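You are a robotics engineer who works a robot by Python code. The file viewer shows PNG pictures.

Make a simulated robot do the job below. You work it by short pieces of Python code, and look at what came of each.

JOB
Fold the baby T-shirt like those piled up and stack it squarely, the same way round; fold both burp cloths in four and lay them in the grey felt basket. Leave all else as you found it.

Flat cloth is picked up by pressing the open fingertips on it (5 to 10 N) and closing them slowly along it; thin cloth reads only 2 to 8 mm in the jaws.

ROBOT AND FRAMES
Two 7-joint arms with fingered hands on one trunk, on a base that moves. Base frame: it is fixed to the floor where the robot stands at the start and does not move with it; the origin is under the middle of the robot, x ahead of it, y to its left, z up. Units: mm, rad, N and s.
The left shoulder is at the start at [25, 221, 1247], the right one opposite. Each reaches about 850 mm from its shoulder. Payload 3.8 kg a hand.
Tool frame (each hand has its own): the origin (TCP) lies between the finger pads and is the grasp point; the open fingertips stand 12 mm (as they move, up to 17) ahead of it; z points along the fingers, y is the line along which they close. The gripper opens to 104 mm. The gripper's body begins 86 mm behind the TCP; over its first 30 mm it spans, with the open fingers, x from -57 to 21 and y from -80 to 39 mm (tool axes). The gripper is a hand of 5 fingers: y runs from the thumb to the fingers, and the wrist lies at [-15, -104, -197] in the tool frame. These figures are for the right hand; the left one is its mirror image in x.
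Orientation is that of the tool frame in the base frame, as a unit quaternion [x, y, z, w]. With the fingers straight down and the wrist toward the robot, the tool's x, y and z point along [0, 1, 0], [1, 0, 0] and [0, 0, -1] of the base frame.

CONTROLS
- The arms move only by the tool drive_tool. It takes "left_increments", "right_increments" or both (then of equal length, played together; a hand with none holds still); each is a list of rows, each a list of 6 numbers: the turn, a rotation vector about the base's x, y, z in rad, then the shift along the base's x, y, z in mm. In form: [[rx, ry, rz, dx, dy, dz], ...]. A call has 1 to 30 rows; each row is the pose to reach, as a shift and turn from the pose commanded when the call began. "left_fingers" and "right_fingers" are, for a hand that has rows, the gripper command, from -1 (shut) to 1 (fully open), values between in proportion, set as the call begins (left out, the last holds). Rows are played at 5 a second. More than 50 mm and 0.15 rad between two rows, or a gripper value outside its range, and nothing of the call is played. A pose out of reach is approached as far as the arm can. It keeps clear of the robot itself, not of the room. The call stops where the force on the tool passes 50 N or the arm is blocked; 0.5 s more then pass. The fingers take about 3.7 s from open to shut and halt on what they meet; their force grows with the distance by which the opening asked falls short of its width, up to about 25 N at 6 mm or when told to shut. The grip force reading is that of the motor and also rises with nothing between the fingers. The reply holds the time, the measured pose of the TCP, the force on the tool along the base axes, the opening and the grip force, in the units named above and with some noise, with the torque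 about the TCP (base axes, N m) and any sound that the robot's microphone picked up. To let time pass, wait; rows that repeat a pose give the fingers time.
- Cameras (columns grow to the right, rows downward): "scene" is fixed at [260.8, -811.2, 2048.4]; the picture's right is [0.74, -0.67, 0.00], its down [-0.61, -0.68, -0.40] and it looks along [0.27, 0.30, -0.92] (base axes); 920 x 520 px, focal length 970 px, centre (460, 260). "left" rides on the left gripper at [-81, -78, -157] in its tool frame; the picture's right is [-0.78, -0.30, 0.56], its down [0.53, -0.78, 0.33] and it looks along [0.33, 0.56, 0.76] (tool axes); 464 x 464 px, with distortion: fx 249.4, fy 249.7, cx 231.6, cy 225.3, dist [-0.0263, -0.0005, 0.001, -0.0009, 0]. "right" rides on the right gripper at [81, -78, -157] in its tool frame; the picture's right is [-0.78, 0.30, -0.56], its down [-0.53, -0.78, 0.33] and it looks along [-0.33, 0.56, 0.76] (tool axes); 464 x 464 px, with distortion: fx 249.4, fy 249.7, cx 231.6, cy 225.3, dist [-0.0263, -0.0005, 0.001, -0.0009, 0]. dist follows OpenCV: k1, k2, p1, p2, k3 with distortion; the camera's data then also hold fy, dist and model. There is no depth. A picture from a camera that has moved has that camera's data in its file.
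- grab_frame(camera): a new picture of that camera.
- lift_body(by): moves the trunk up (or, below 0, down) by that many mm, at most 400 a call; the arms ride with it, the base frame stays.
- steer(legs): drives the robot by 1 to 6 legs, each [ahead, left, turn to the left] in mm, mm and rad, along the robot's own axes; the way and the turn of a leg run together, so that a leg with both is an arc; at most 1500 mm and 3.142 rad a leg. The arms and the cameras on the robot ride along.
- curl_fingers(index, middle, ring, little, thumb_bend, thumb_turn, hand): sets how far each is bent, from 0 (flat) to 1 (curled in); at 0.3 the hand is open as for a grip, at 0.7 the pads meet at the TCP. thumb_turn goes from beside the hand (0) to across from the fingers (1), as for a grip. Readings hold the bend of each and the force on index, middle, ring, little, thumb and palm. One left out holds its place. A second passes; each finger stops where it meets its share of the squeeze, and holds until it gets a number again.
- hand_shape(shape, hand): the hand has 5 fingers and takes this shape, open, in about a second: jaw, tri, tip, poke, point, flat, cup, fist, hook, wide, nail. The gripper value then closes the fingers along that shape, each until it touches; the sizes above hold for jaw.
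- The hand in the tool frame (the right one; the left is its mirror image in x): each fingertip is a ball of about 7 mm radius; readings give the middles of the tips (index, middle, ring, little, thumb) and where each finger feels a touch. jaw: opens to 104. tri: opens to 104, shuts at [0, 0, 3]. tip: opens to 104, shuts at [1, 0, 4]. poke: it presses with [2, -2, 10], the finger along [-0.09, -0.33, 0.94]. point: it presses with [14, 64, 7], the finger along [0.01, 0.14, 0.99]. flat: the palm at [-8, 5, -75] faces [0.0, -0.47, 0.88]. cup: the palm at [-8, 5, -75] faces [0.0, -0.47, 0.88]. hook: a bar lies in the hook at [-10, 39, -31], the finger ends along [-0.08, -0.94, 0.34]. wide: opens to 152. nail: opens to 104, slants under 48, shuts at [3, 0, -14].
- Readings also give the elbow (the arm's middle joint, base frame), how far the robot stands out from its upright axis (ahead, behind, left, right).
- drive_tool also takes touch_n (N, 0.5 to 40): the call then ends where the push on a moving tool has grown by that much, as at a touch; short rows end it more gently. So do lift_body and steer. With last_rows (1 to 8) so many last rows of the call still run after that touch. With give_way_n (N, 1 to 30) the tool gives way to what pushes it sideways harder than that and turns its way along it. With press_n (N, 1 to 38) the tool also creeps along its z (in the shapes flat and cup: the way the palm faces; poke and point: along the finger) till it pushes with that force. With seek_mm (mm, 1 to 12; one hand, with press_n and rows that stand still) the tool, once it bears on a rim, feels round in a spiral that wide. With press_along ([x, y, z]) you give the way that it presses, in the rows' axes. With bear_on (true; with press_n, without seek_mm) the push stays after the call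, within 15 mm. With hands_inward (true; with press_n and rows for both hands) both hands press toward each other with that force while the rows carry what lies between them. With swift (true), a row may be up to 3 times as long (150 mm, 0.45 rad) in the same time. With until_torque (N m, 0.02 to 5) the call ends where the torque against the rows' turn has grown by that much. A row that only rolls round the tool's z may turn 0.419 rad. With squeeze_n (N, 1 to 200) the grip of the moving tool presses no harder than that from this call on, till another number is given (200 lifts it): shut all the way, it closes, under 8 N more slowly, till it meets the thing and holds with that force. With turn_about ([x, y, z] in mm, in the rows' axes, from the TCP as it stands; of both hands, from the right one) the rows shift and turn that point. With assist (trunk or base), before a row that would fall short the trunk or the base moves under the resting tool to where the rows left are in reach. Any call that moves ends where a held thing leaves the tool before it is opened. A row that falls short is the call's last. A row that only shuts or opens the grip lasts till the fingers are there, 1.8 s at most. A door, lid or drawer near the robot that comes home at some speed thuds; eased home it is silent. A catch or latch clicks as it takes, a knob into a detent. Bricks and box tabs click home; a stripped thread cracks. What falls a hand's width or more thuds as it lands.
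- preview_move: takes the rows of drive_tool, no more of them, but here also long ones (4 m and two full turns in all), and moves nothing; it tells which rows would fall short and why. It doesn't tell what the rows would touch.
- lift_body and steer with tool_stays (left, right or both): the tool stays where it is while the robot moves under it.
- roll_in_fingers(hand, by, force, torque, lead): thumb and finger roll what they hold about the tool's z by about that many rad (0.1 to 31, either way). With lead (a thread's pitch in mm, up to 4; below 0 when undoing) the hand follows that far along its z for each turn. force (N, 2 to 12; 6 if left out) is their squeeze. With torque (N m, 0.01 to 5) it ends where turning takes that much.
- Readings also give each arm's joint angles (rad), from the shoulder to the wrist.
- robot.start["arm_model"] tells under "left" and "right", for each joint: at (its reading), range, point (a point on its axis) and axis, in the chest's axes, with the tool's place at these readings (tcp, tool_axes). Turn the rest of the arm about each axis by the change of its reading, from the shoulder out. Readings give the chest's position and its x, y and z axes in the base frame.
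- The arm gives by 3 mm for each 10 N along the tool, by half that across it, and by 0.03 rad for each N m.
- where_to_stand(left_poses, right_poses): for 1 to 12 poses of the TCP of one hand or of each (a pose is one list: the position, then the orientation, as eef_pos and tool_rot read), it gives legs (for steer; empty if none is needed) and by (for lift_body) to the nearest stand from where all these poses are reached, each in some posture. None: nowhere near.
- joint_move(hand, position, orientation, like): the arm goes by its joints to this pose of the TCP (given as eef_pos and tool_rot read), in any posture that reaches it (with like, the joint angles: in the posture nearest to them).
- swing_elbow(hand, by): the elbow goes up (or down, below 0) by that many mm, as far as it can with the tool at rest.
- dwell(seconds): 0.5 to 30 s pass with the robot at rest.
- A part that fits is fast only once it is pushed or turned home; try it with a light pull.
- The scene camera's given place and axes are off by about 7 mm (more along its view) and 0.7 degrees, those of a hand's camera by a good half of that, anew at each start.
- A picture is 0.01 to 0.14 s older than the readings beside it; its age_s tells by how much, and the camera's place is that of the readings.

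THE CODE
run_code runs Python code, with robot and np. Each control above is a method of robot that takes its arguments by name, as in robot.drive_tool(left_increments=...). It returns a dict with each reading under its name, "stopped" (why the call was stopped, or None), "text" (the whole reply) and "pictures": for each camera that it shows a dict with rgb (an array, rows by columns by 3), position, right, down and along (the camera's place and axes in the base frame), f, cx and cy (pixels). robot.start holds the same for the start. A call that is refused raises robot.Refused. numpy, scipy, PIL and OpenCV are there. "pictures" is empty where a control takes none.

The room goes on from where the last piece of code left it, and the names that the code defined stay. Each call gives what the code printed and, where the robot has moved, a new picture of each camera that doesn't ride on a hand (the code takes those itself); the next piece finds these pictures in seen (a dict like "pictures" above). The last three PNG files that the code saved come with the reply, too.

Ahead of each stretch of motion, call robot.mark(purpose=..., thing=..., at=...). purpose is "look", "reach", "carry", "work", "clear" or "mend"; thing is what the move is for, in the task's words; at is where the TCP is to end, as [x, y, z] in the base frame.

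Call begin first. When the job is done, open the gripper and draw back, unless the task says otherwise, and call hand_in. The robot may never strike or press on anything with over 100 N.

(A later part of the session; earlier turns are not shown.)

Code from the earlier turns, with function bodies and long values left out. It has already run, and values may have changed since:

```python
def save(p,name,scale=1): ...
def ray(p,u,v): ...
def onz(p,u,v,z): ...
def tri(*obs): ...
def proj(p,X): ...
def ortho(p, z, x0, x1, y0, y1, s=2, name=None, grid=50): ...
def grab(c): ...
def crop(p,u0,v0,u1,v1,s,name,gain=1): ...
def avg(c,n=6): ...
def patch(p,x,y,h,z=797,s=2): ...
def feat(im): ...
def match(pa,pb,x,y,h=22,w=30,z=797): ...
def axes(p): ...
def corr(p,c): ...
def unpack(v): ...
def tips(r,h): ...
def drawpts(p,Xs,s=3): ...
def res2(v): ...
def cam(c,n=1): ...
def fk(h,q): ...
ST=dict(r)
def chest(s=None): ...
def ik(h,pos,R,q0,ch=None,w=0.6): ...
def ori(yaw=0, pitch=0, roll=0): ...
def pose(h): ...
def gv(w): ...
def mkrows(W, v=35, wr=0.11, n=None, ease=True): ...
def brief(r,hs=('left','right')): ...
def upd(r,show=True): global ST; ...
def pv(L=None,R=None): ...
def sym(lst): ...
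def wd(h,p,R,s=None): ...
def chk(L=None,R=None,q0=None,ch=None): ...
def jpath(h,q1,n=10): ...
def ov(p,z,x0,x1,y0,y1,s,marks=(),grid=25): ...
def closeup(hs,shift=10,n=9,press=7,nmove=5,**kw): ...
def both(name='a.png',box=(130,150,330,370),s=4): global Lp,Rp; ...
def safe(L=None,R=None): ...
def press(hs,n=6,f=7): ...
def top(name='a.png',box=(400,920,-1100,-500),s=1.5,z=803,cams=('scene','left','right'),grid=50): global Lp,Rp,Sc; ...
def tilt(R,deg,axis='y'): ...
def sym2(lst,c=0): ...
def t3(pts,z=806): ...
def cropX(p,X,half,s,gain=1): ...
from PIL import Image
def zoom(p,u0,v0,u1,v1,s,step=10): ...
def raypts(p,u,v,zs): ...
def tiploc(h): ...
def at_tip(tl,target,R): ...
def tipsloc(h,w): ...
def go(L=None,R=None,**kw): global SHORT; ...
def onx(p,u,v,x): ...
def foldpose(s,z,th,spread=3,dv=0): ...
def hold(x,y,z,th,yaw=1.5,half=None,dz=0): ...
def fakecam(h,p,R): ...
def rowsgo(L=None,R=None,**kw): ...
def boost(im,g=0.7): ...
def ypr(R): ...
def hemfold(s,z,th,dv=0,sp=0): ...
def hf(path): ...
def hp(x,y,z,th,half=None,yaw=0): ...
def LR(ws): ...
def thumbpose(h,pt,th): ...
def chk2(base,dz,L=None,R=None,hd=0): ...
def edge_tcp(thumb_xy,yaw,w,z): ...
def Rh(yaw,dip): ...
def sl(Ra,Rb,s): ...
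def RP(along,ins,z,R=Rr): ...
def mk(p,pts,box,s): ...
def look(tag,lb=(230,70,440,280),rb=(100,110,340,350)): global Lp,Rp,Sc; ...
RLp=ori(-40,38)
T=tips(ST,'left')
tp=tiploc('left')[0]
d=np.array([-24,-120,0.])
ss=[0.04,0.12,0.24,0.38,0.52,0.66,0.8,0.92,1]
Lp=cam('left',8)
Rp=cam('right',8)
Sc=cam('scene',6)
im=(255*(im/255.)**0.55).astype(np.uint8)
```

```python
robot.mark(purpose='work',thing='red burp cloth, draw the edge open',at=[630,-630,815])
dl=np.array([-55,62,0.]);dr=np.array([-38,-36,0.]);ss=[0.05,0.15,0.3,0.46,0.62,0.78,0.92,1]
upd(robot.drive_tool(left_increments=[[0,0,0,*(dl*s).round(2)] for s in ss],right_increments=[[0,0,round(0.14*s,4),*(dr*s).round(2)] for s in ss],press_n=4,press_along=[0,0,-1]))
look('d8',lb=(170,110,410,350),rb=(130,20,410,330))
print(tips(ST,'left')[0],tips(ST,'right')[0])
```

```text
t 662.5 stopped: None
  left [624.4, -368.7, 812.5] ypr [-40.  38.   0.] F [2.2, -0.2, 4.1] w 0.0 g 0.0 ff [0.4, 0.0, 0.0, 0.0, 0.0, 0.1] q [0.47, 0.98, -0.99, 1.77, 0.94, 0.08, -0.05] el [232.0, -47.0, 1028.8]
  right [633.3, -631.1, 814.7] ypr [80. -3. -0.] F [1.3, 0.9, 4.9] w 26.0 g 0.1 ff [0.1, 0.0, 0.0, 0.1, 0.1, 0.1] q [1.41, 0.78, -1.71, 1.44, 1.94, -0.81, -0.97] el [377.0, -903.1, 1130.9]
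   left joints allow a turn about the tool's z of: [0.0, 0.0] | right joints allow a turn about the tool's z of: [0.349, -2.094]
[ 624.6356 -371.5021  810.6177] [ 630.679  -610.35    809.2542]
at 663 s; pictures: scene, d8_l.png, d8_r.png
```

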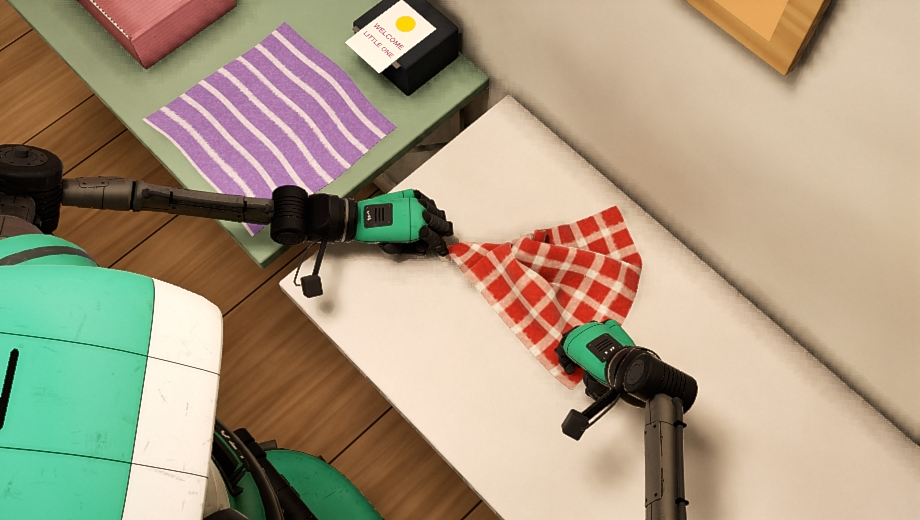

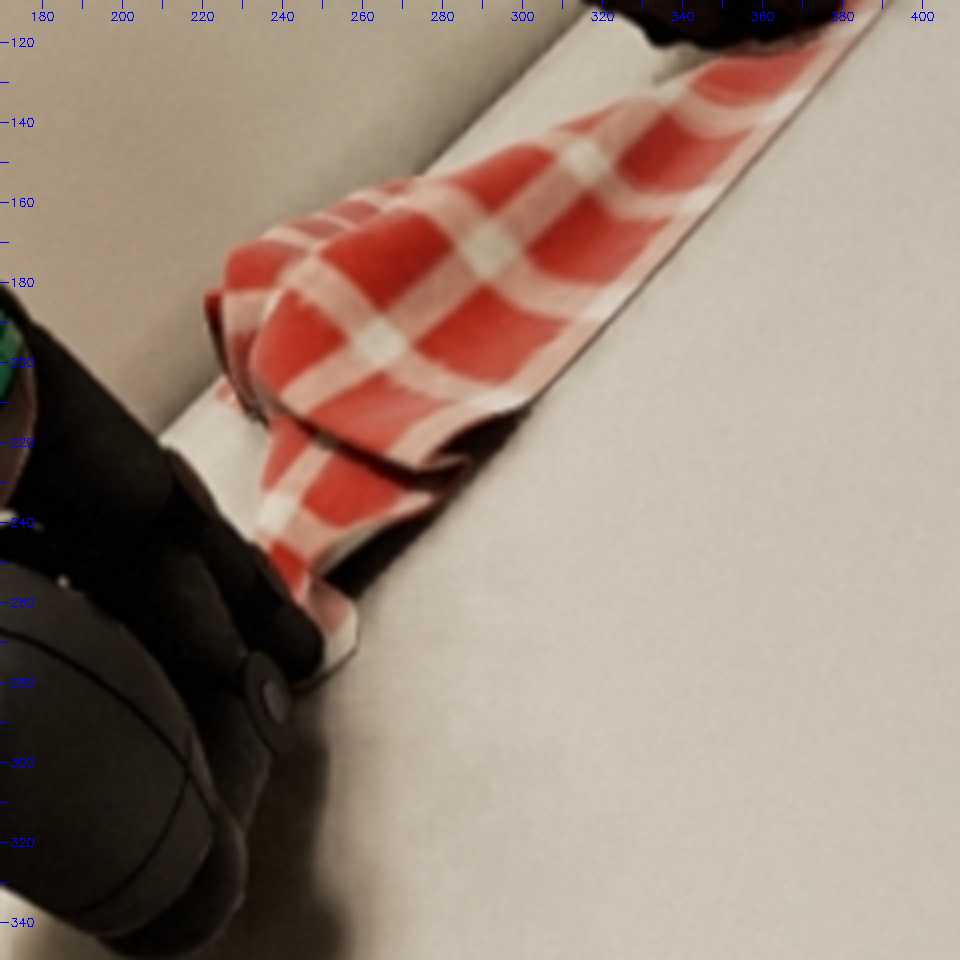

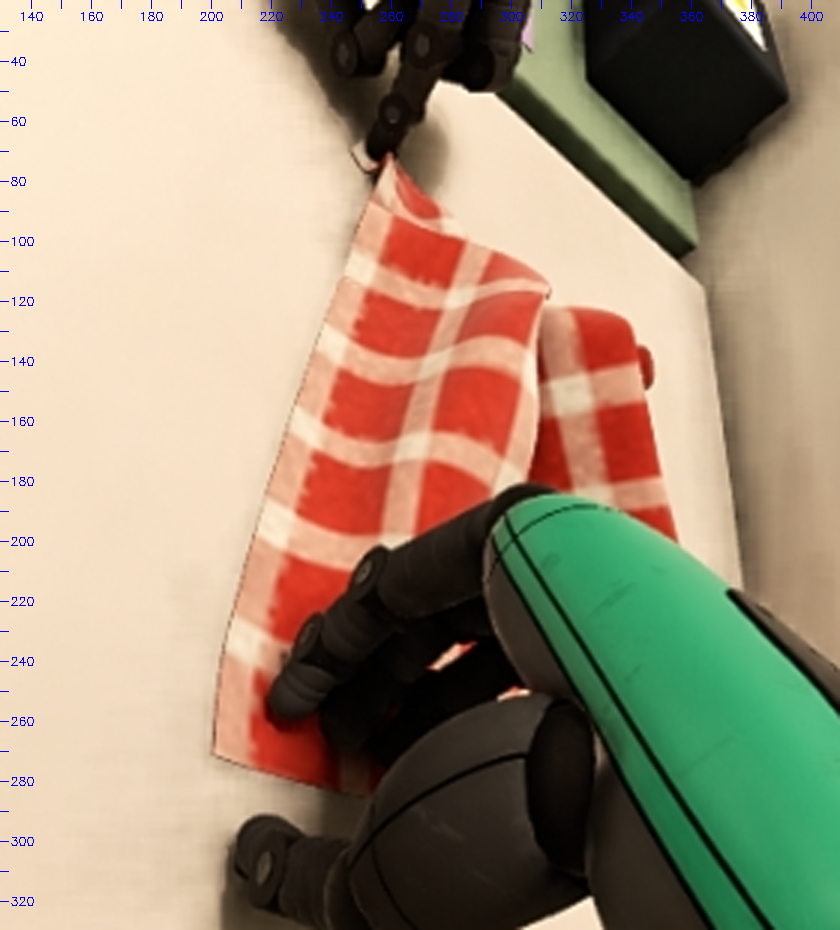

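```python
robot.mark(purpose='work',thing='red burp cloth, draw the edge open',at=[600,-650,815])
dl=np.array([-32,18,0.]);dr=np.array([-32,-20,0.]);ss=[0.08,0.28,0.55,0.82,1]
upd(robot.drive_tool(left_increments=[[0,0,0,*(dl*s).round(2)] for s in ss],right_increments=[[0,0,round(0.1*s,4),*(dr*s).round(2)] for s in ss],press_n=4,press_along=[0,0,-1]))
print(tips(ST,'left')[0],tips(ST,'right')[0])
Lp=cam('left',8);Rp=cam('right',8);Sc=cam('scene',6)
im=zoom(Lp,205,180,335,300,8); im=(255*(im/255.)**0.6).astype(np.uint8)
Image.fromarray(im).save('d9_l.png')
Image.fromarray(zoom(Rp,225,40,345,160,8)).save('d9_r.png')
Image.fromarray(zoom(Sc,400,195,650,420,4)).save('d9_s.png')
```

```text
t 664.7 stopped: None
  left [592.3, -350.5, 814.4] ypr [-40.  38.   0.] F [1.8, -0.3, 6.0] w 0.0 g 0.0 ff [0.2, 0.0, 0.0, 0.0, 0.1, 0.1] q [0.34, 1.08, -0.9, 1.87, 0.95, 0.12, -0.07] el [204.7, -31.0, 1042.0]
  right [600.9, -652.3, 814.8] ypr [86. -3. -0.] F [1.0, 1.2, 3.8] w 26.8 g 0.1 ff [0.0, 0.1, 0.0, 0.0, 0.0, 0.1] q [1.39, 0.89, -1.7, 1.55, 1.94, -0.86, -1.07] el [356.1, -925.8, 1132.0]
   left joints allow a turn about the tool's z of: [0.0, 0.0] | right joints allow a turn about the tool's z of: [0.524, -2.269]
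[ 585.9229 -349.5438  811.3311] [ 596.3191 -631.3471  809.1228]
at 665 s; pictures: scene, d9_l.png, d9_r.png, d9_s.png
```

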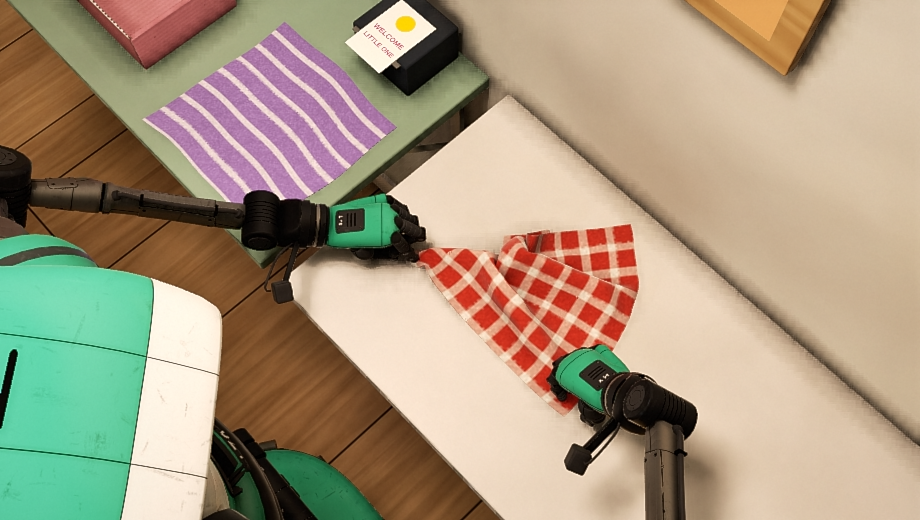

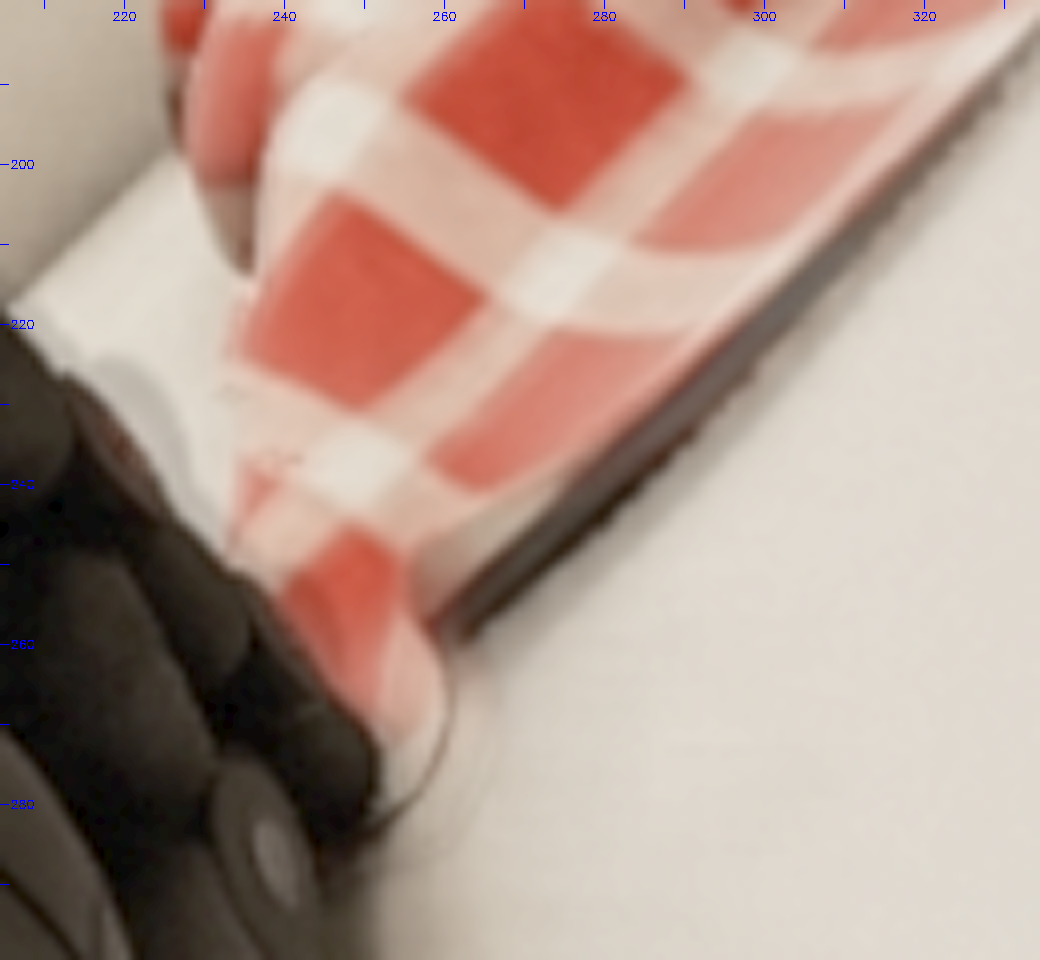

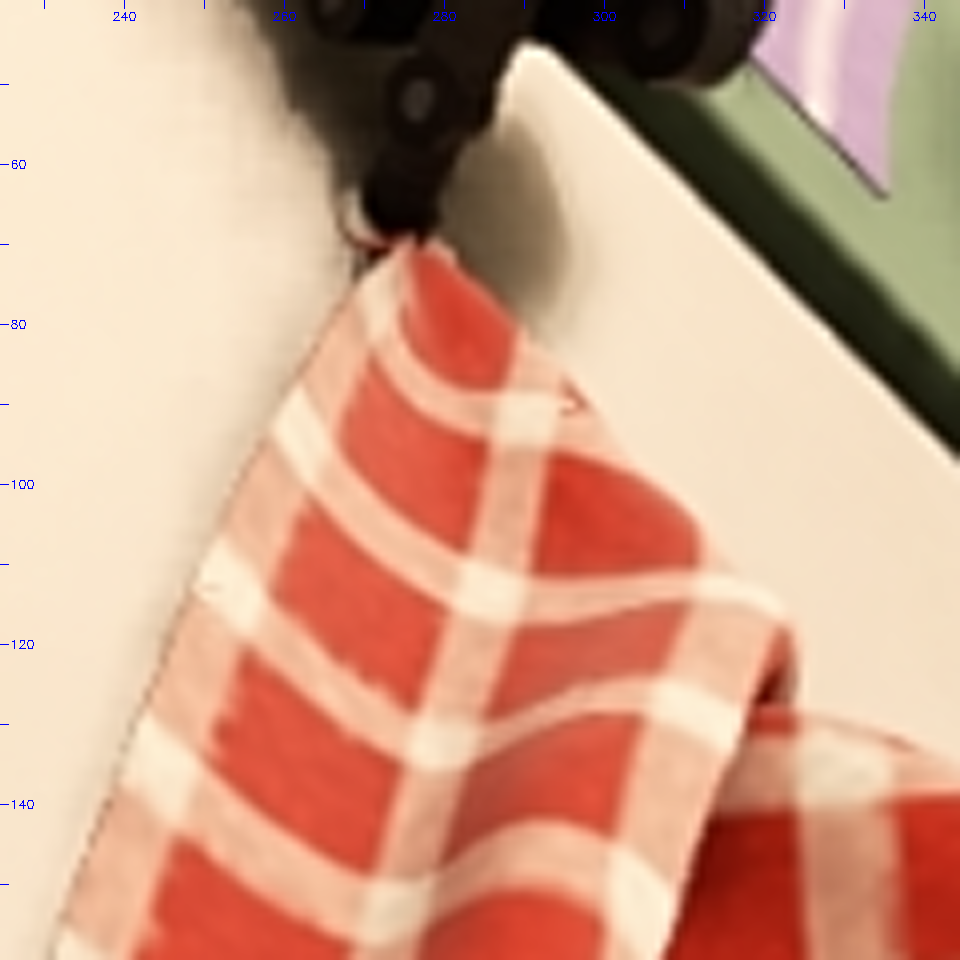

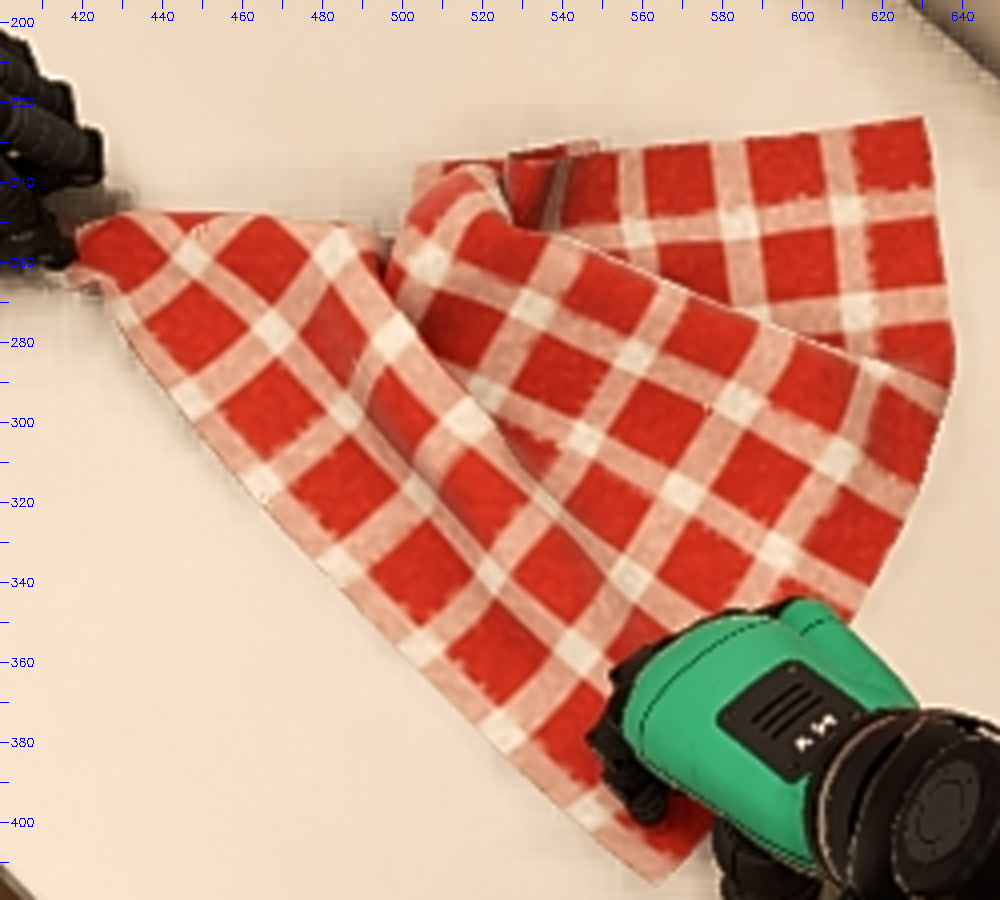

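```python
robot.mark(purpose='reach',thing='red burp cloth, both near corners',at=[592,-632,816])
pl,_=pose('left');pr,_=pose('right')
L=[(pl+[-5,4,18],ori(-38,34)),((584,-350,850),ori(-24,16)),((586,-356,862),ori(-12,0))]
R=[(pr+[0,-2,20],ori(80,-3)),((595,-645,852),ori(45,-2)),((592,-634,855),ori(10,-1))]
chk(L=L,R=R)
if safe(L=L,R=R):
    go(L=L,R=R,n=14,rw=42)
    upd(robot.hand_shape(shape='jaw',hand='left'))
top('e0_top.png', box=(520,860,-700,-300), s=1.6)
Image.fromarray(zoom(Lp,150,170,350,370,5)).save('e0_l.png')
Image.fromarray(zoom(Rp,110,170,310,370,5)).save('e0_r.png')
```

```text
l [ 587. -346.  832.] d 392 [ 0.13  1.03 -0.61  1.98  0.83 -0.11  0.01] 0.0 [ 179.  -36. 1028.]
l [ 584 -350  850] d 349 [ 0.19  0.86 -0.52  2.15  0.43 -0.82  0.46] 0.0 [194. -65. 994.]
l [ 586 -356  862] d 365 [ 0.56  0.8  -0.75  2.09  0.51 -1.28  0.7 ] 0.0 [ 265.  -82. 1006.]
r [ 601. -654.  835.] d 472 [ 1.17  0.92 -1.36  1.62  1.72 -0.97 -0.88] 0.0 [ 335. -934. 1103.]
r [ 595 -645  852] d 407 [ 0.99  1.02 -1.19  1.91  1.13 -0.88  0.09] 0.0 [ 302. -952. 1091.]
r [ 592 -634  855] d 372 [ 0.9   0.93 -1.15  2.06  0.58 -1.19  0.97] 0.0 [ 307. -936. 1065.]
t 668.8 stopped: None
  left [585.4, -355.5, 858.7] ypr [-12.  -1.   0.] F [0.4, 0.2, -0.3] w 0.0 g 0.1 ff [0.0, 0.1, 0.0, 0.1, 0.0, 0.0] q [0.29, 0.47, -0.41, 2.09, 0.32, -1.43, 0.38] el [230.0, -155.1, 937.0]
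  right [591.8, -633.5, 852.9] ypr [10. -1.  0.] F [0.2, 0.3, 0.1] w 42.1 g 0.0 ff [0.0, 0.0, 0.0, 0.0, 0.0, 0.0] q [1.45, 0.97, -1.76, 2.06, 0.68, -1.01, 1.23] el [341.0, -943.0, 1146.0]
   left joints allow a turn about the tool's z of: [3.665, -1.396] | right joints allow a turn about the tool's z of: [2.094, -3.665]
t 669.7 stopped: None
  left [585.6, -355.6, 858.3] ypr [-12.  -1.   0.] F [0.4, 0.1, -0.3] w 96.7 g 0.1 ff [0.0, 0.0, 0.0, 0.1, 0.0, 0.0] q [0.29, 0.47, -0.41, 2.09, 0.32, -1.43, 0.38] el [230.0, -155.1, 937.0]
  right [591.9, -633.6, 852.8] ypr [10. -1.  0.] F [0.1, 0.3, 0.0] w 42.1 g 0.0 ff [0.0, 0.0, 0.0, 0.0, 0.0, 0.1] q [1.45, 0.97, -1.76, 2.06, 0.68, -1.01, 1.23] el [341.0, -943.0, 1146.0]
at 671 s; pictures: scene, e0_top.png, e0_l.png, e0_r.png
```

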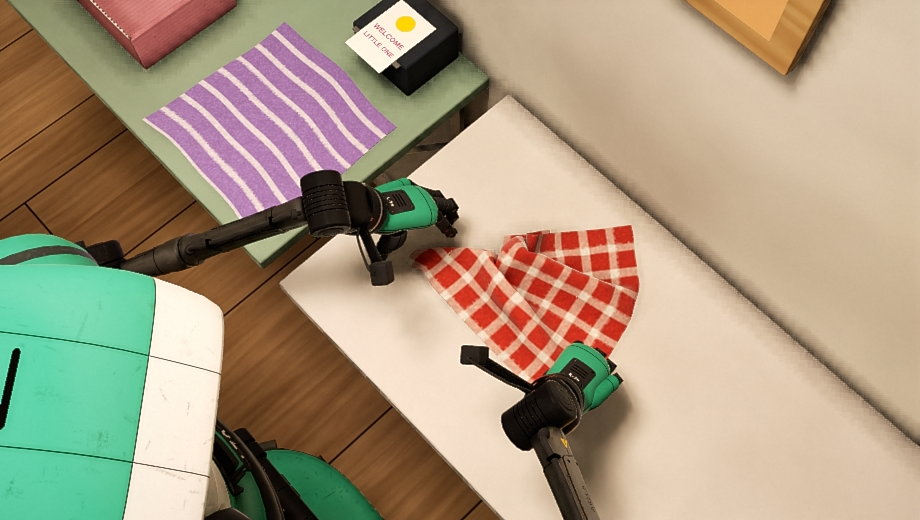

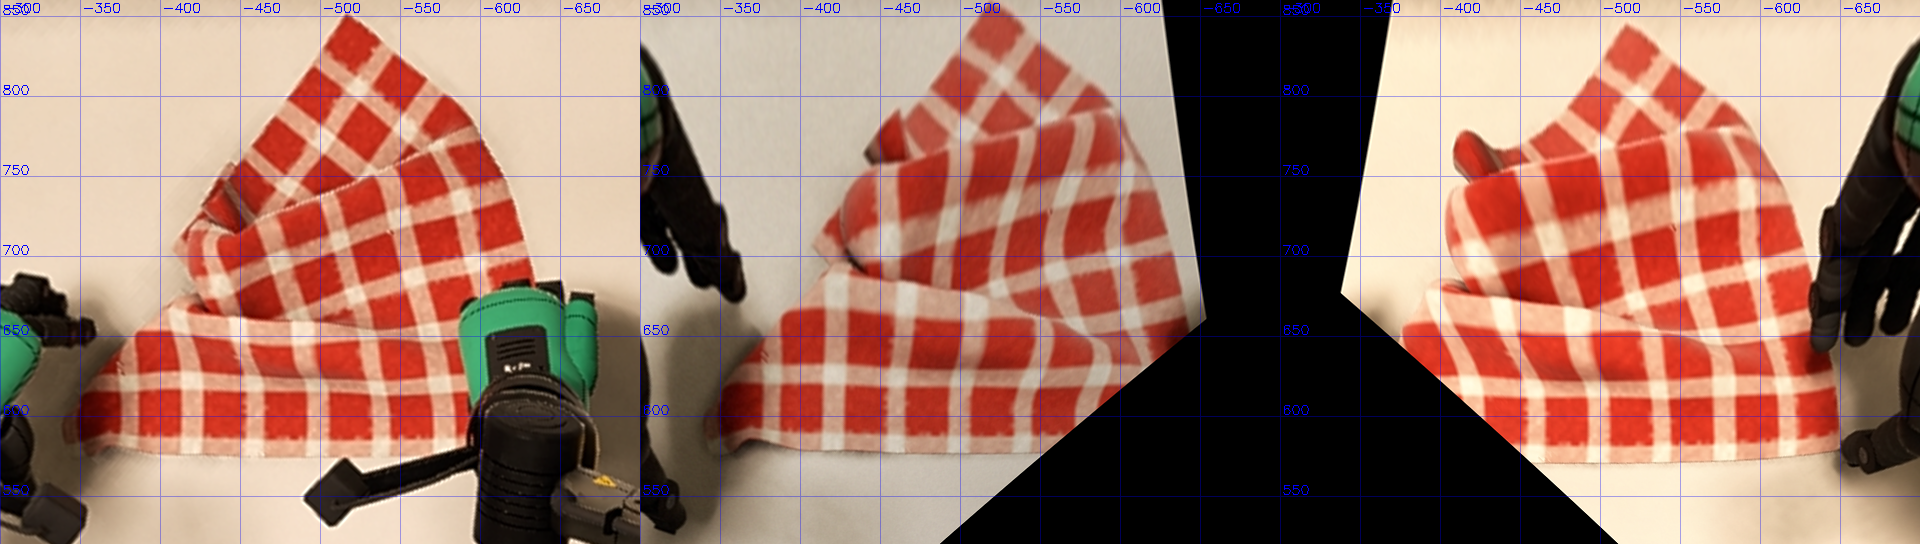

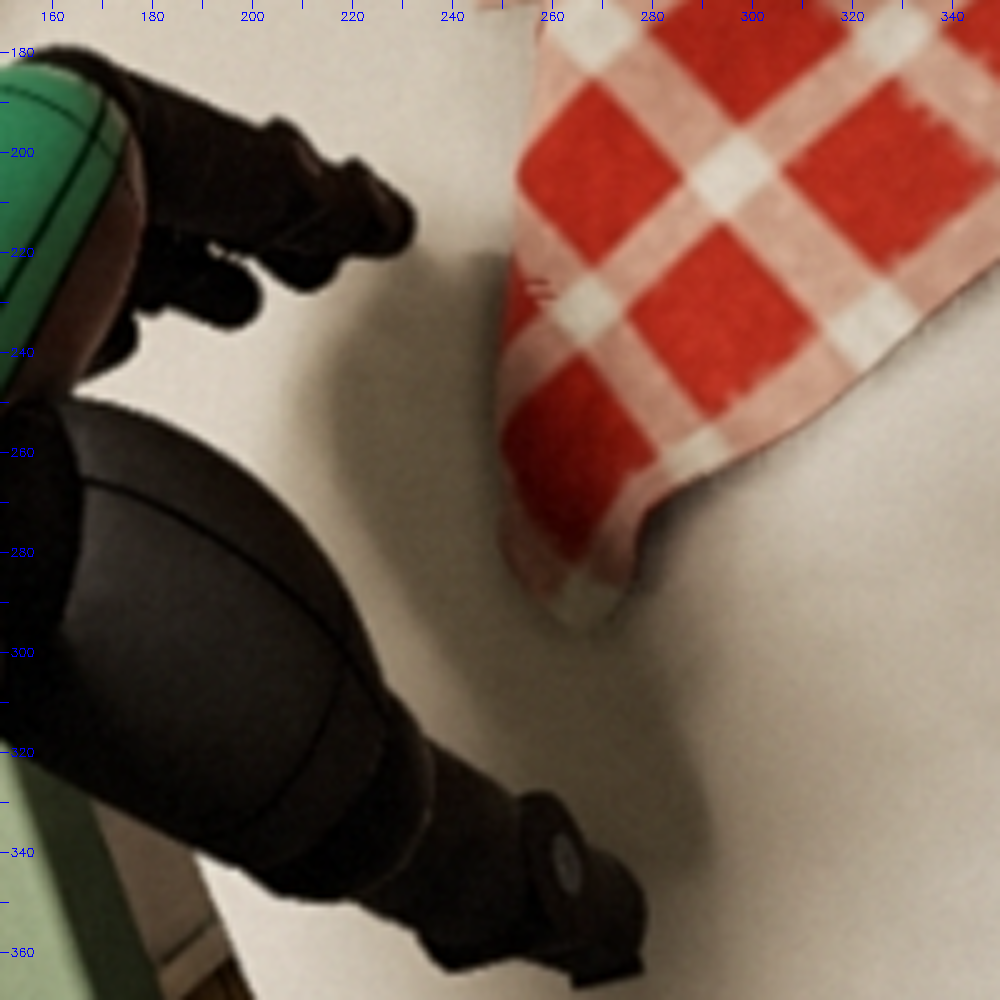

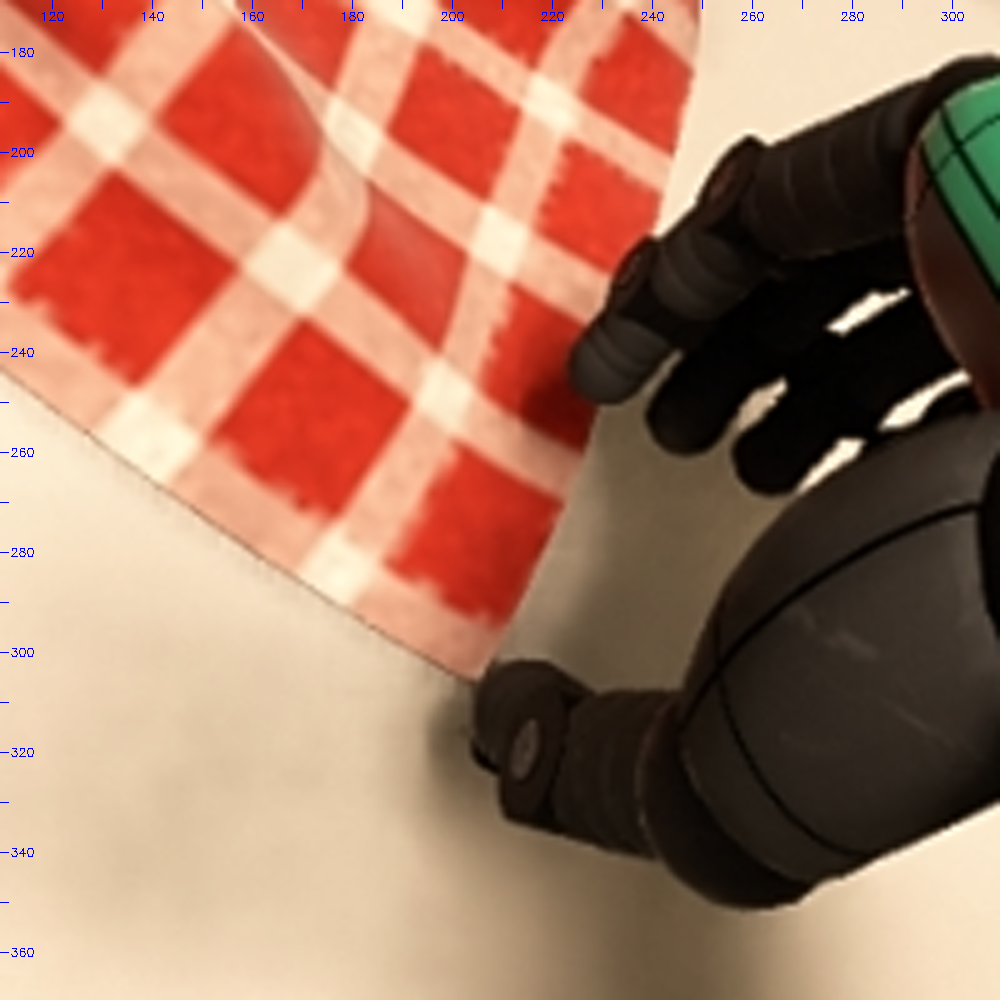

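```python
RLa,RRa=ori(-10,-1),ori(10,-1)
pl=edge_tcp((568,-362),-10,42,819);pr=edge_tcp((567,-630),10,42,819)
print(pl,pr)
go(L=[(pl+[0,0,22],RLa),(pl,RLa)],R=[(pr+[0,0,18],RRa),(pr,RRa)],n=10,lw=42,rw=42)
press(['left','right'],5,7)
print(tips(ST,'left').round(0),tips(ST,'right').round(0))
look('e1',lb=(150,170,350,370),rb=(110,170,310,370))
```

```text
[ 596.067 -366.949  819.   ] [ 595.067 -625.051  819.   ]
t 675.4 stopped: None
  left [596.4, -367.5, 819.1] ypr [-10.  -1.  -0.] F [0.2, 0.0, -0.2] w 39.5 g 0.0 ff [0.0, 0.0, 0.0, 0.0, 0.0, 0.0] q [0.29, 0.42, -0.46, 1.97, 0.25, -1.34, 0.4] el [228.0, -168.0, 929.9]
  right [594.7, -625.5, 819.0] ypr [10. -1. -0.] F [0.2, -0.1, 0.3] w 42.1 g 0.1 ff [0.0, 0.0, 0.0, 0.0, 0.1, 0.1] q [1.38, 0.91, -1.78, 1.99, 0.58, -0.98, 1.27] el [349.9, -931.0, 1127.8]
   left joints allow a turn about the tool's z of: [3.491, -1.571] | right joints allow a turn about the tool's z of: [2.094, -0.698]
t 676.8 stopped: None
  left [596.4, -367.2, 816.4] ypr [-10.  -0.  -0.] F [0.4, 0.3, 6.3] w 41.6 g 0.0 ff [0.0, 0.0, 0.0, 0.0, 0.0, 0.0] q [0.28, 0.43, -0.46, 1.97, 0.24, -1.32, 0.41] el [225.9, -167.9, 930.0]
  right [595.2, -625.2, 812.9] ypr [10. -0.  0.] F [0.3, -0.5, 7.6] w 42.1 g 0.0 ff [0.1, 0.0, 0.0, 0.1, 0.0, 0.1] q [1.36, 0.9, -1.78, 1.98, 0.56, -0.97, 1.28] el [350.0, -929.0, 1124.9]
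   left joints allow a turn about the tool's z of: [3.491, -1.571] | right joints allow a turn about the tool's z of: [2.269, -0.698]
[[ 623. -378.  813.]
 [ 626. -360.  813.]
 [ 630. -346.  815.]
 [ 634. -331.  828.]
 [ 568. -363.  813.]] [[ 622. -613.  809.]
 [ 625. -632.  808.]
 [ 627. -647.  813.]
 [ 633. -661.  826.]
 [ 567. -630.  810.]]
at 677 s; pictures: scene, e1_l.png, e1_r.png
```

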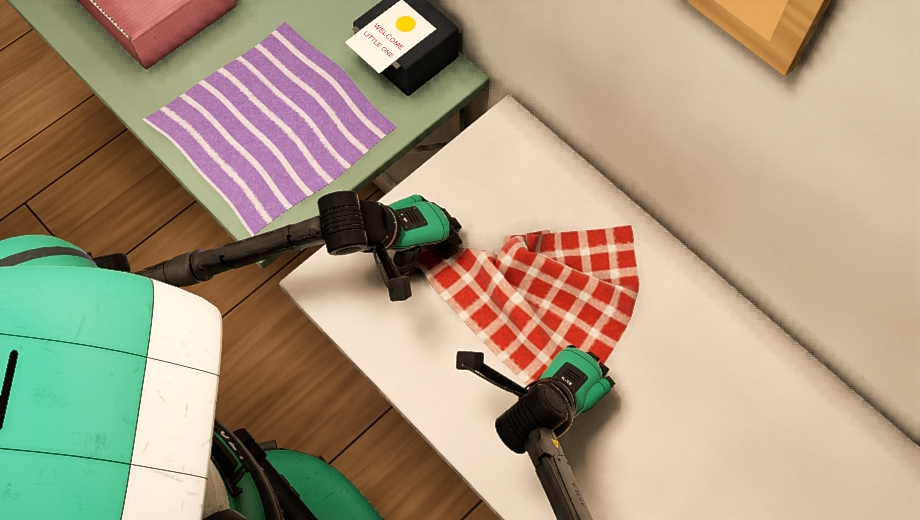

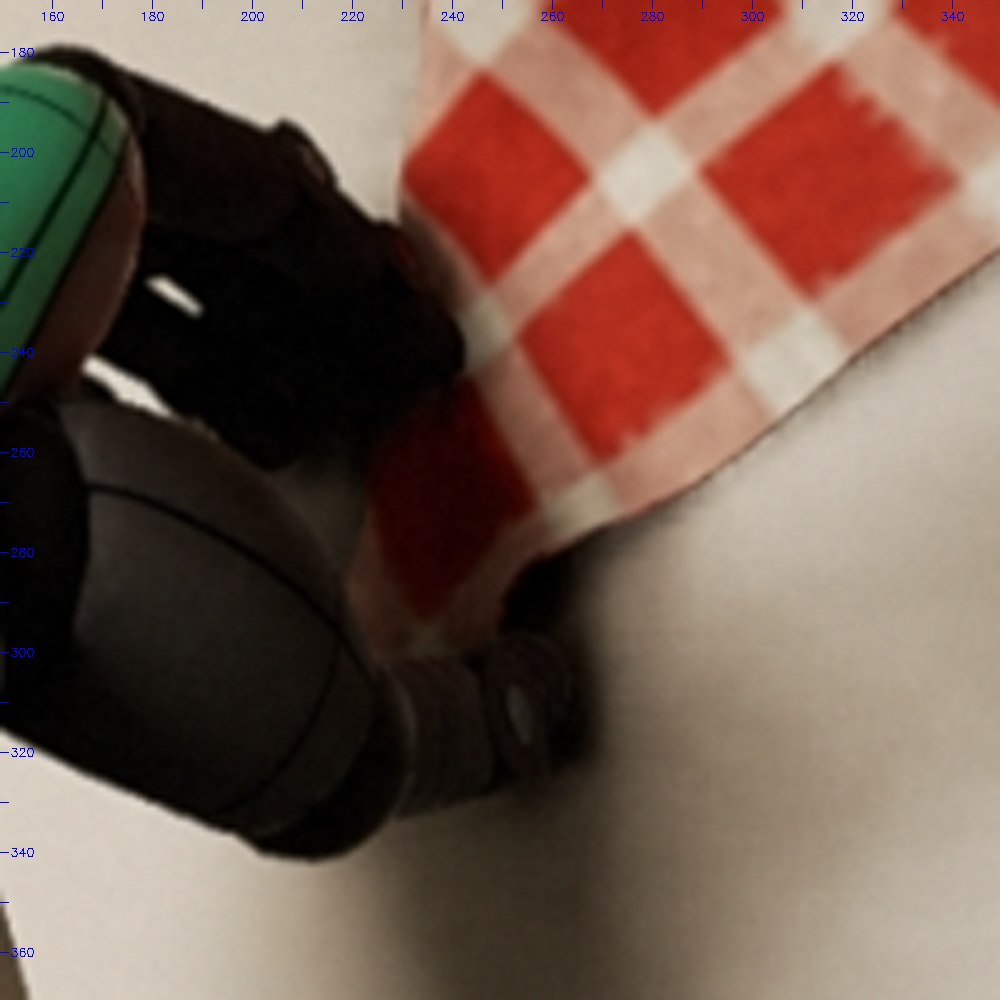

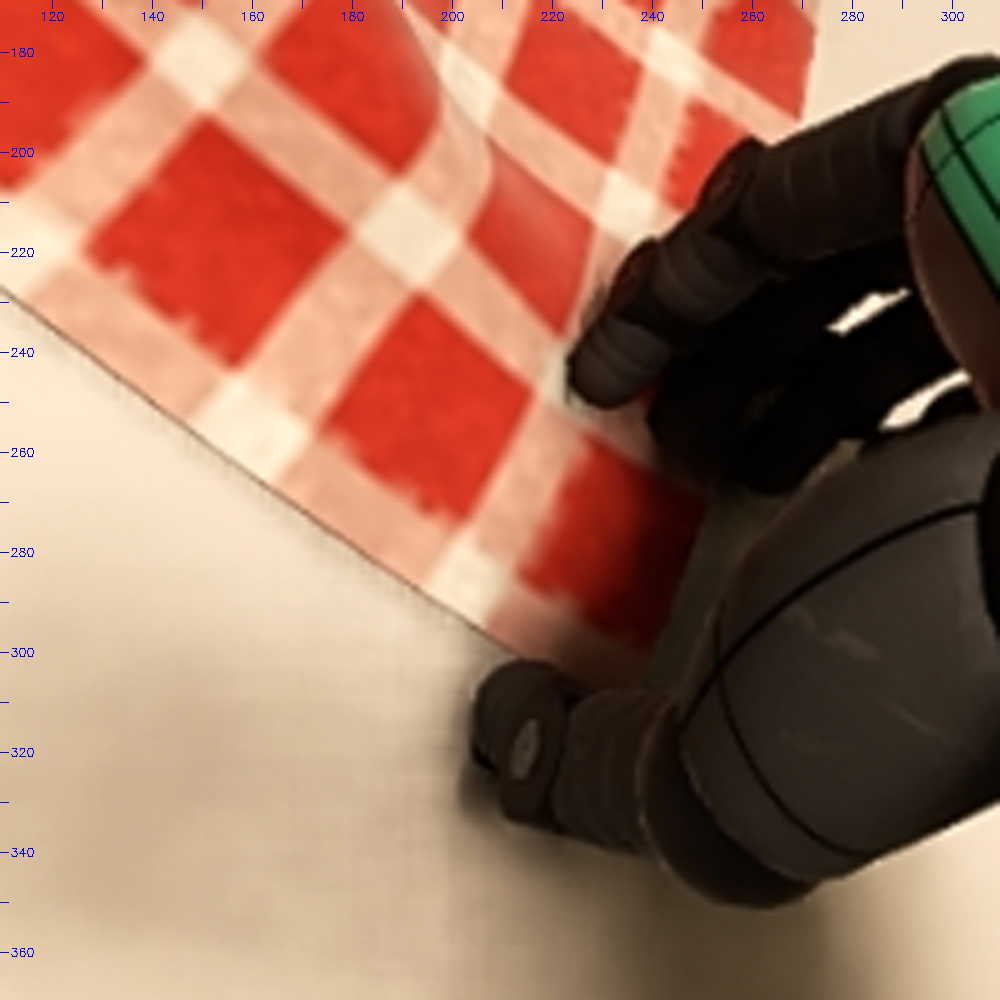

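```python
closeup(['left','right'],shift=6)
print(tiploc('left').round(1),tiploc('right').round(1))
look('e2',lb=(150,170,350,370),rb=(110,170,310,370))
```

```text
t 679.1 stopped: None
  left [602.4, -368.5, 817.5] ypr [-10.  -0.  -0.] F [0.7, -1.0, 7.6] w 0.0 g 25.3 ff [0.1, 0.0, 0.1, 0.0, 0.0, 0.0] q [0.3, 0.42, -0.46, 1.95, 0.24, -1.32, 0.4] el [232.1, -170.8, 929.9]
  right [601.7, -622.8, 814.1] ypr [10. -1.  0.] F [1.7, 0.9, 9.6] w 0.0 g 25.5 ff [0.0, 0.1, 0.0, 0.0, 0.1, 0.0] q [1.36, 0.89, -1.77, 1.95, 0.58, -0.96, 1.27] el [354.2, -926.0, 1125.0]
   left joints allow a turn about the tool's z of: [3.491, -1.571] | right joints allow a turn about the tool's z of: [2.269, -0.698]
[[ -4.6   8.5   4.2]
 [ 11.4   3.5   4.9]
 [ 27.7  -1.5   1. ]
 [ 42.4   1.3 -11.8]
 [  0.6  -5.7   4.4]] [[  6.7   3.7   5. ]
 [-11.2   5.8   4.1]
 [-26.7   0.3   0.5]
 [-42.7   1.9 -11.5]
 [  0.8 -10.    3.5]]
at 680 s; pictures: scene, e2_l.png, e2_r.png
```

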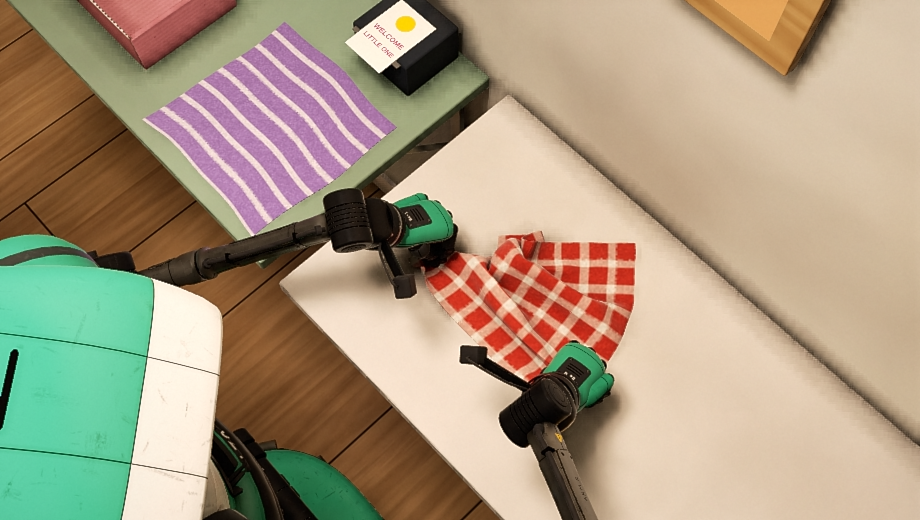

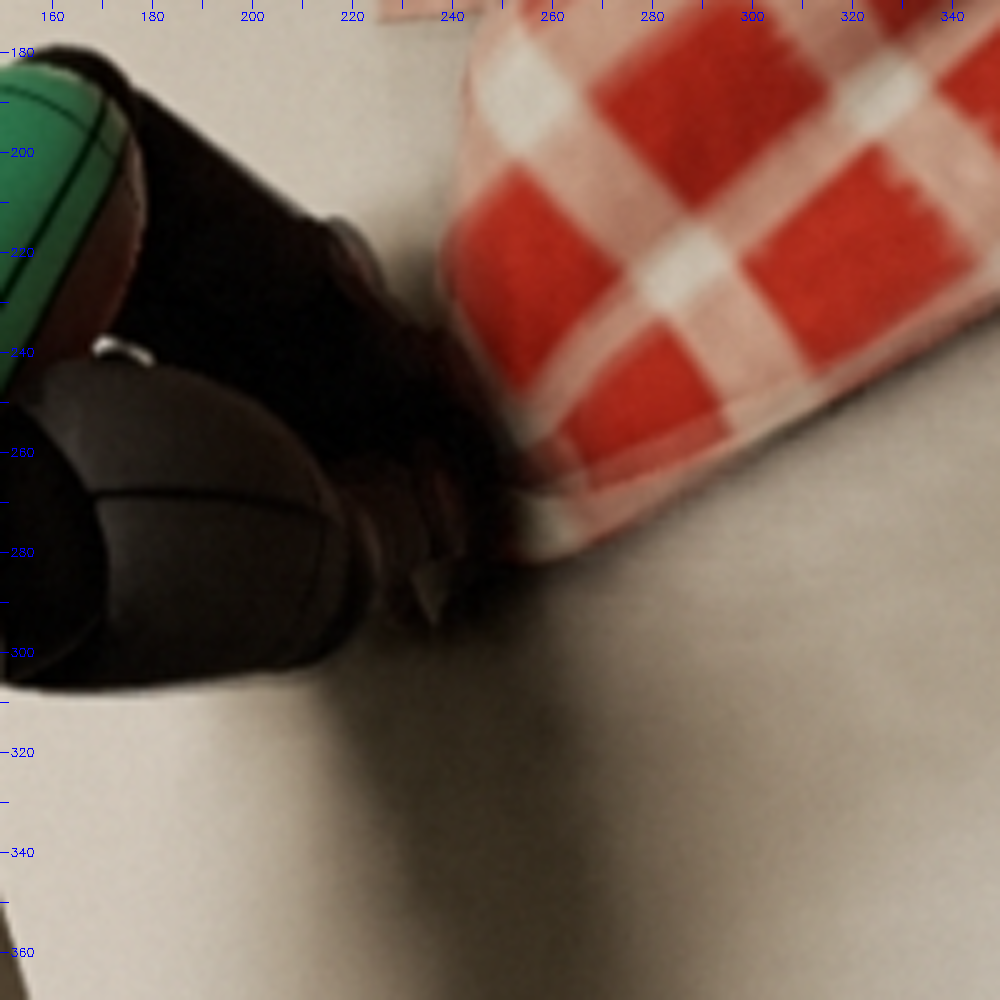

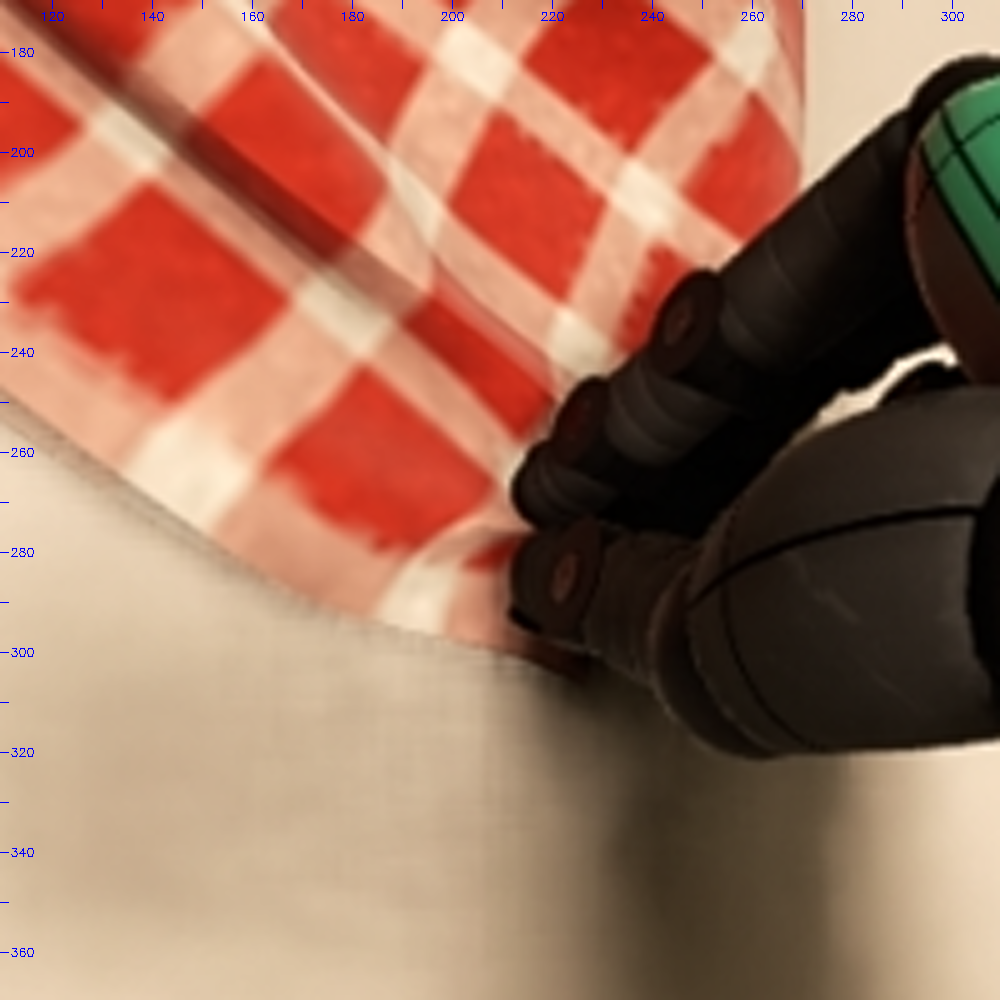

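```python
robot.mark(purpose='work',thing='red burp cloth, lift to hang free',at=[533,-538,1145])
def two(x,yc,z,pit,half=127,yaw=10): return ((x,yc+half,z),ori(-yaw,pit)),((x,yc-half,z),ori(yaw,pit))
def TW(ws):
    a=[two(*w) for w in ws]; return dict(L=[x[0] for x in a],R=[x[1] for x in a])
W1=TW([(602,-496,835,-1),(600,-502,890,-2),(590,-512,960,-4)])
W2=TW([(565,-526,1050,-6),(535,-538,1150,-8)])
chk(**{k:W1[k]+W2[k] for k in 'LR'})
if safe(**{k:W1[k]+W2[k] for k in 'LR'}):
    go(**W1,n=10)
print(tiploc('left').round(1),tiploc('right').round(1))
look('e3',lb=(150,130,450,430),rb=(10,130,310,430))
```

```text
l [ 602 -369  835] d 393 [ 0.45  0.59 -0.63  1.97  0.37 -1.33  0.58] 0.0 [ 259. -130.  963.]
l [ 600 -375  890] d 376 [ 0.76  0.76 -0.87  2.04  0.58 -1.38  0.78] 0.0 [ 305.  -92. 1025.]
l [ 590 -385  960] d 363 [ 1.21  0.86 -1.16  2.1   0.87 -1.43  0.96] 0.0 [ 343.  -72. 1109.]
l [ 565 -399 1050] d 354 [ 1.69  0.87 -1.39  2.13  1.21 -1.47  1.07] 0.0 [ 359.  -71. 1202.]
l [ 535 -411 1150] d 370 [ 2.07  0.82 -1.48  2.06  1.56 -1.54  1.08] 0.0 [ 351.  -83. 1282.]
r [ 602 -623  835] d 390 [ 1.17  0.91 -1.49  1.98  0.6  -1.08  1.12] 0.0 [ 336. -931. 1097.]
r [ 600 -629  890] d 371 [ 1.2   0.95 -1.36  2.06  0.74 -1.19  1.03] 0.0 [ 332. -939. 1110.]
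r [ 590 -639  960] d 354 [ 1.37  1.01 -1.34  2.13  0.96 -1.3   0.98] 0.0 [ 331. -950. 1146.]
r [ 565 -653 1050] d 340 [ 1.67  1.08 -1.37  2.19  1.26 -1.42  0.95] 0.0 [ 321. -961. 1199.]
r [ 535 -665 1150] d 352 [ 2.01  1.08 -1.4   2.14  1.57 -1.57  0.9 ] 0.0 [ 308. -963. 1251.]
t 682.9 stopped: None
  left [589.6, -384.6, 954.4] ypr [-10.  -4.  -0.] F [0.0, -0.1, -0.1] w 0.0 g 2.7 ff [0.0, 0.0, 0.1, 0.0, 0.0, 0.0] q [0.56, 0.33, -0.43, 2.1, 0.36, -1.8, 0.43] el [302.0, -192.9, 955.0]
  right [589.5, -640.5, 955.5] ypr [10. -4. -0.] F [0.4, 0.2, -0.1] w 0.0 g 25.3 ff [0.1, 0.0, 0.0, 0.0, 0.1, 0.0] q [1.6, 1.02, -1.6, 2.13, 1.0, -1.2, 1.05] el [335.1, -952.1, 1181.0]
   left joints allow a turn about the tool's z of: [3.665, -0.524] | right joints allow a turn about the tool's z of: [2.443, -3.665]
[[ -8.8   1.    3.6]
 [ 11.1  -2.2   0.6]
 [ 26.9   2.7   0.6]
 [ 42.1   5.  -12. ]
 [  1.1   3.4  -5.7]] [[  6.7   3.7   5. ]
 [-11.4   2.6   1.7]
 [-26.7   0.3   0.5]
 [-42.7   1.9 -11.5]
 [  1.2  -6.9   2.9]]
at 683 s; pictures: scene, e3_l.png, e3_r.png
```

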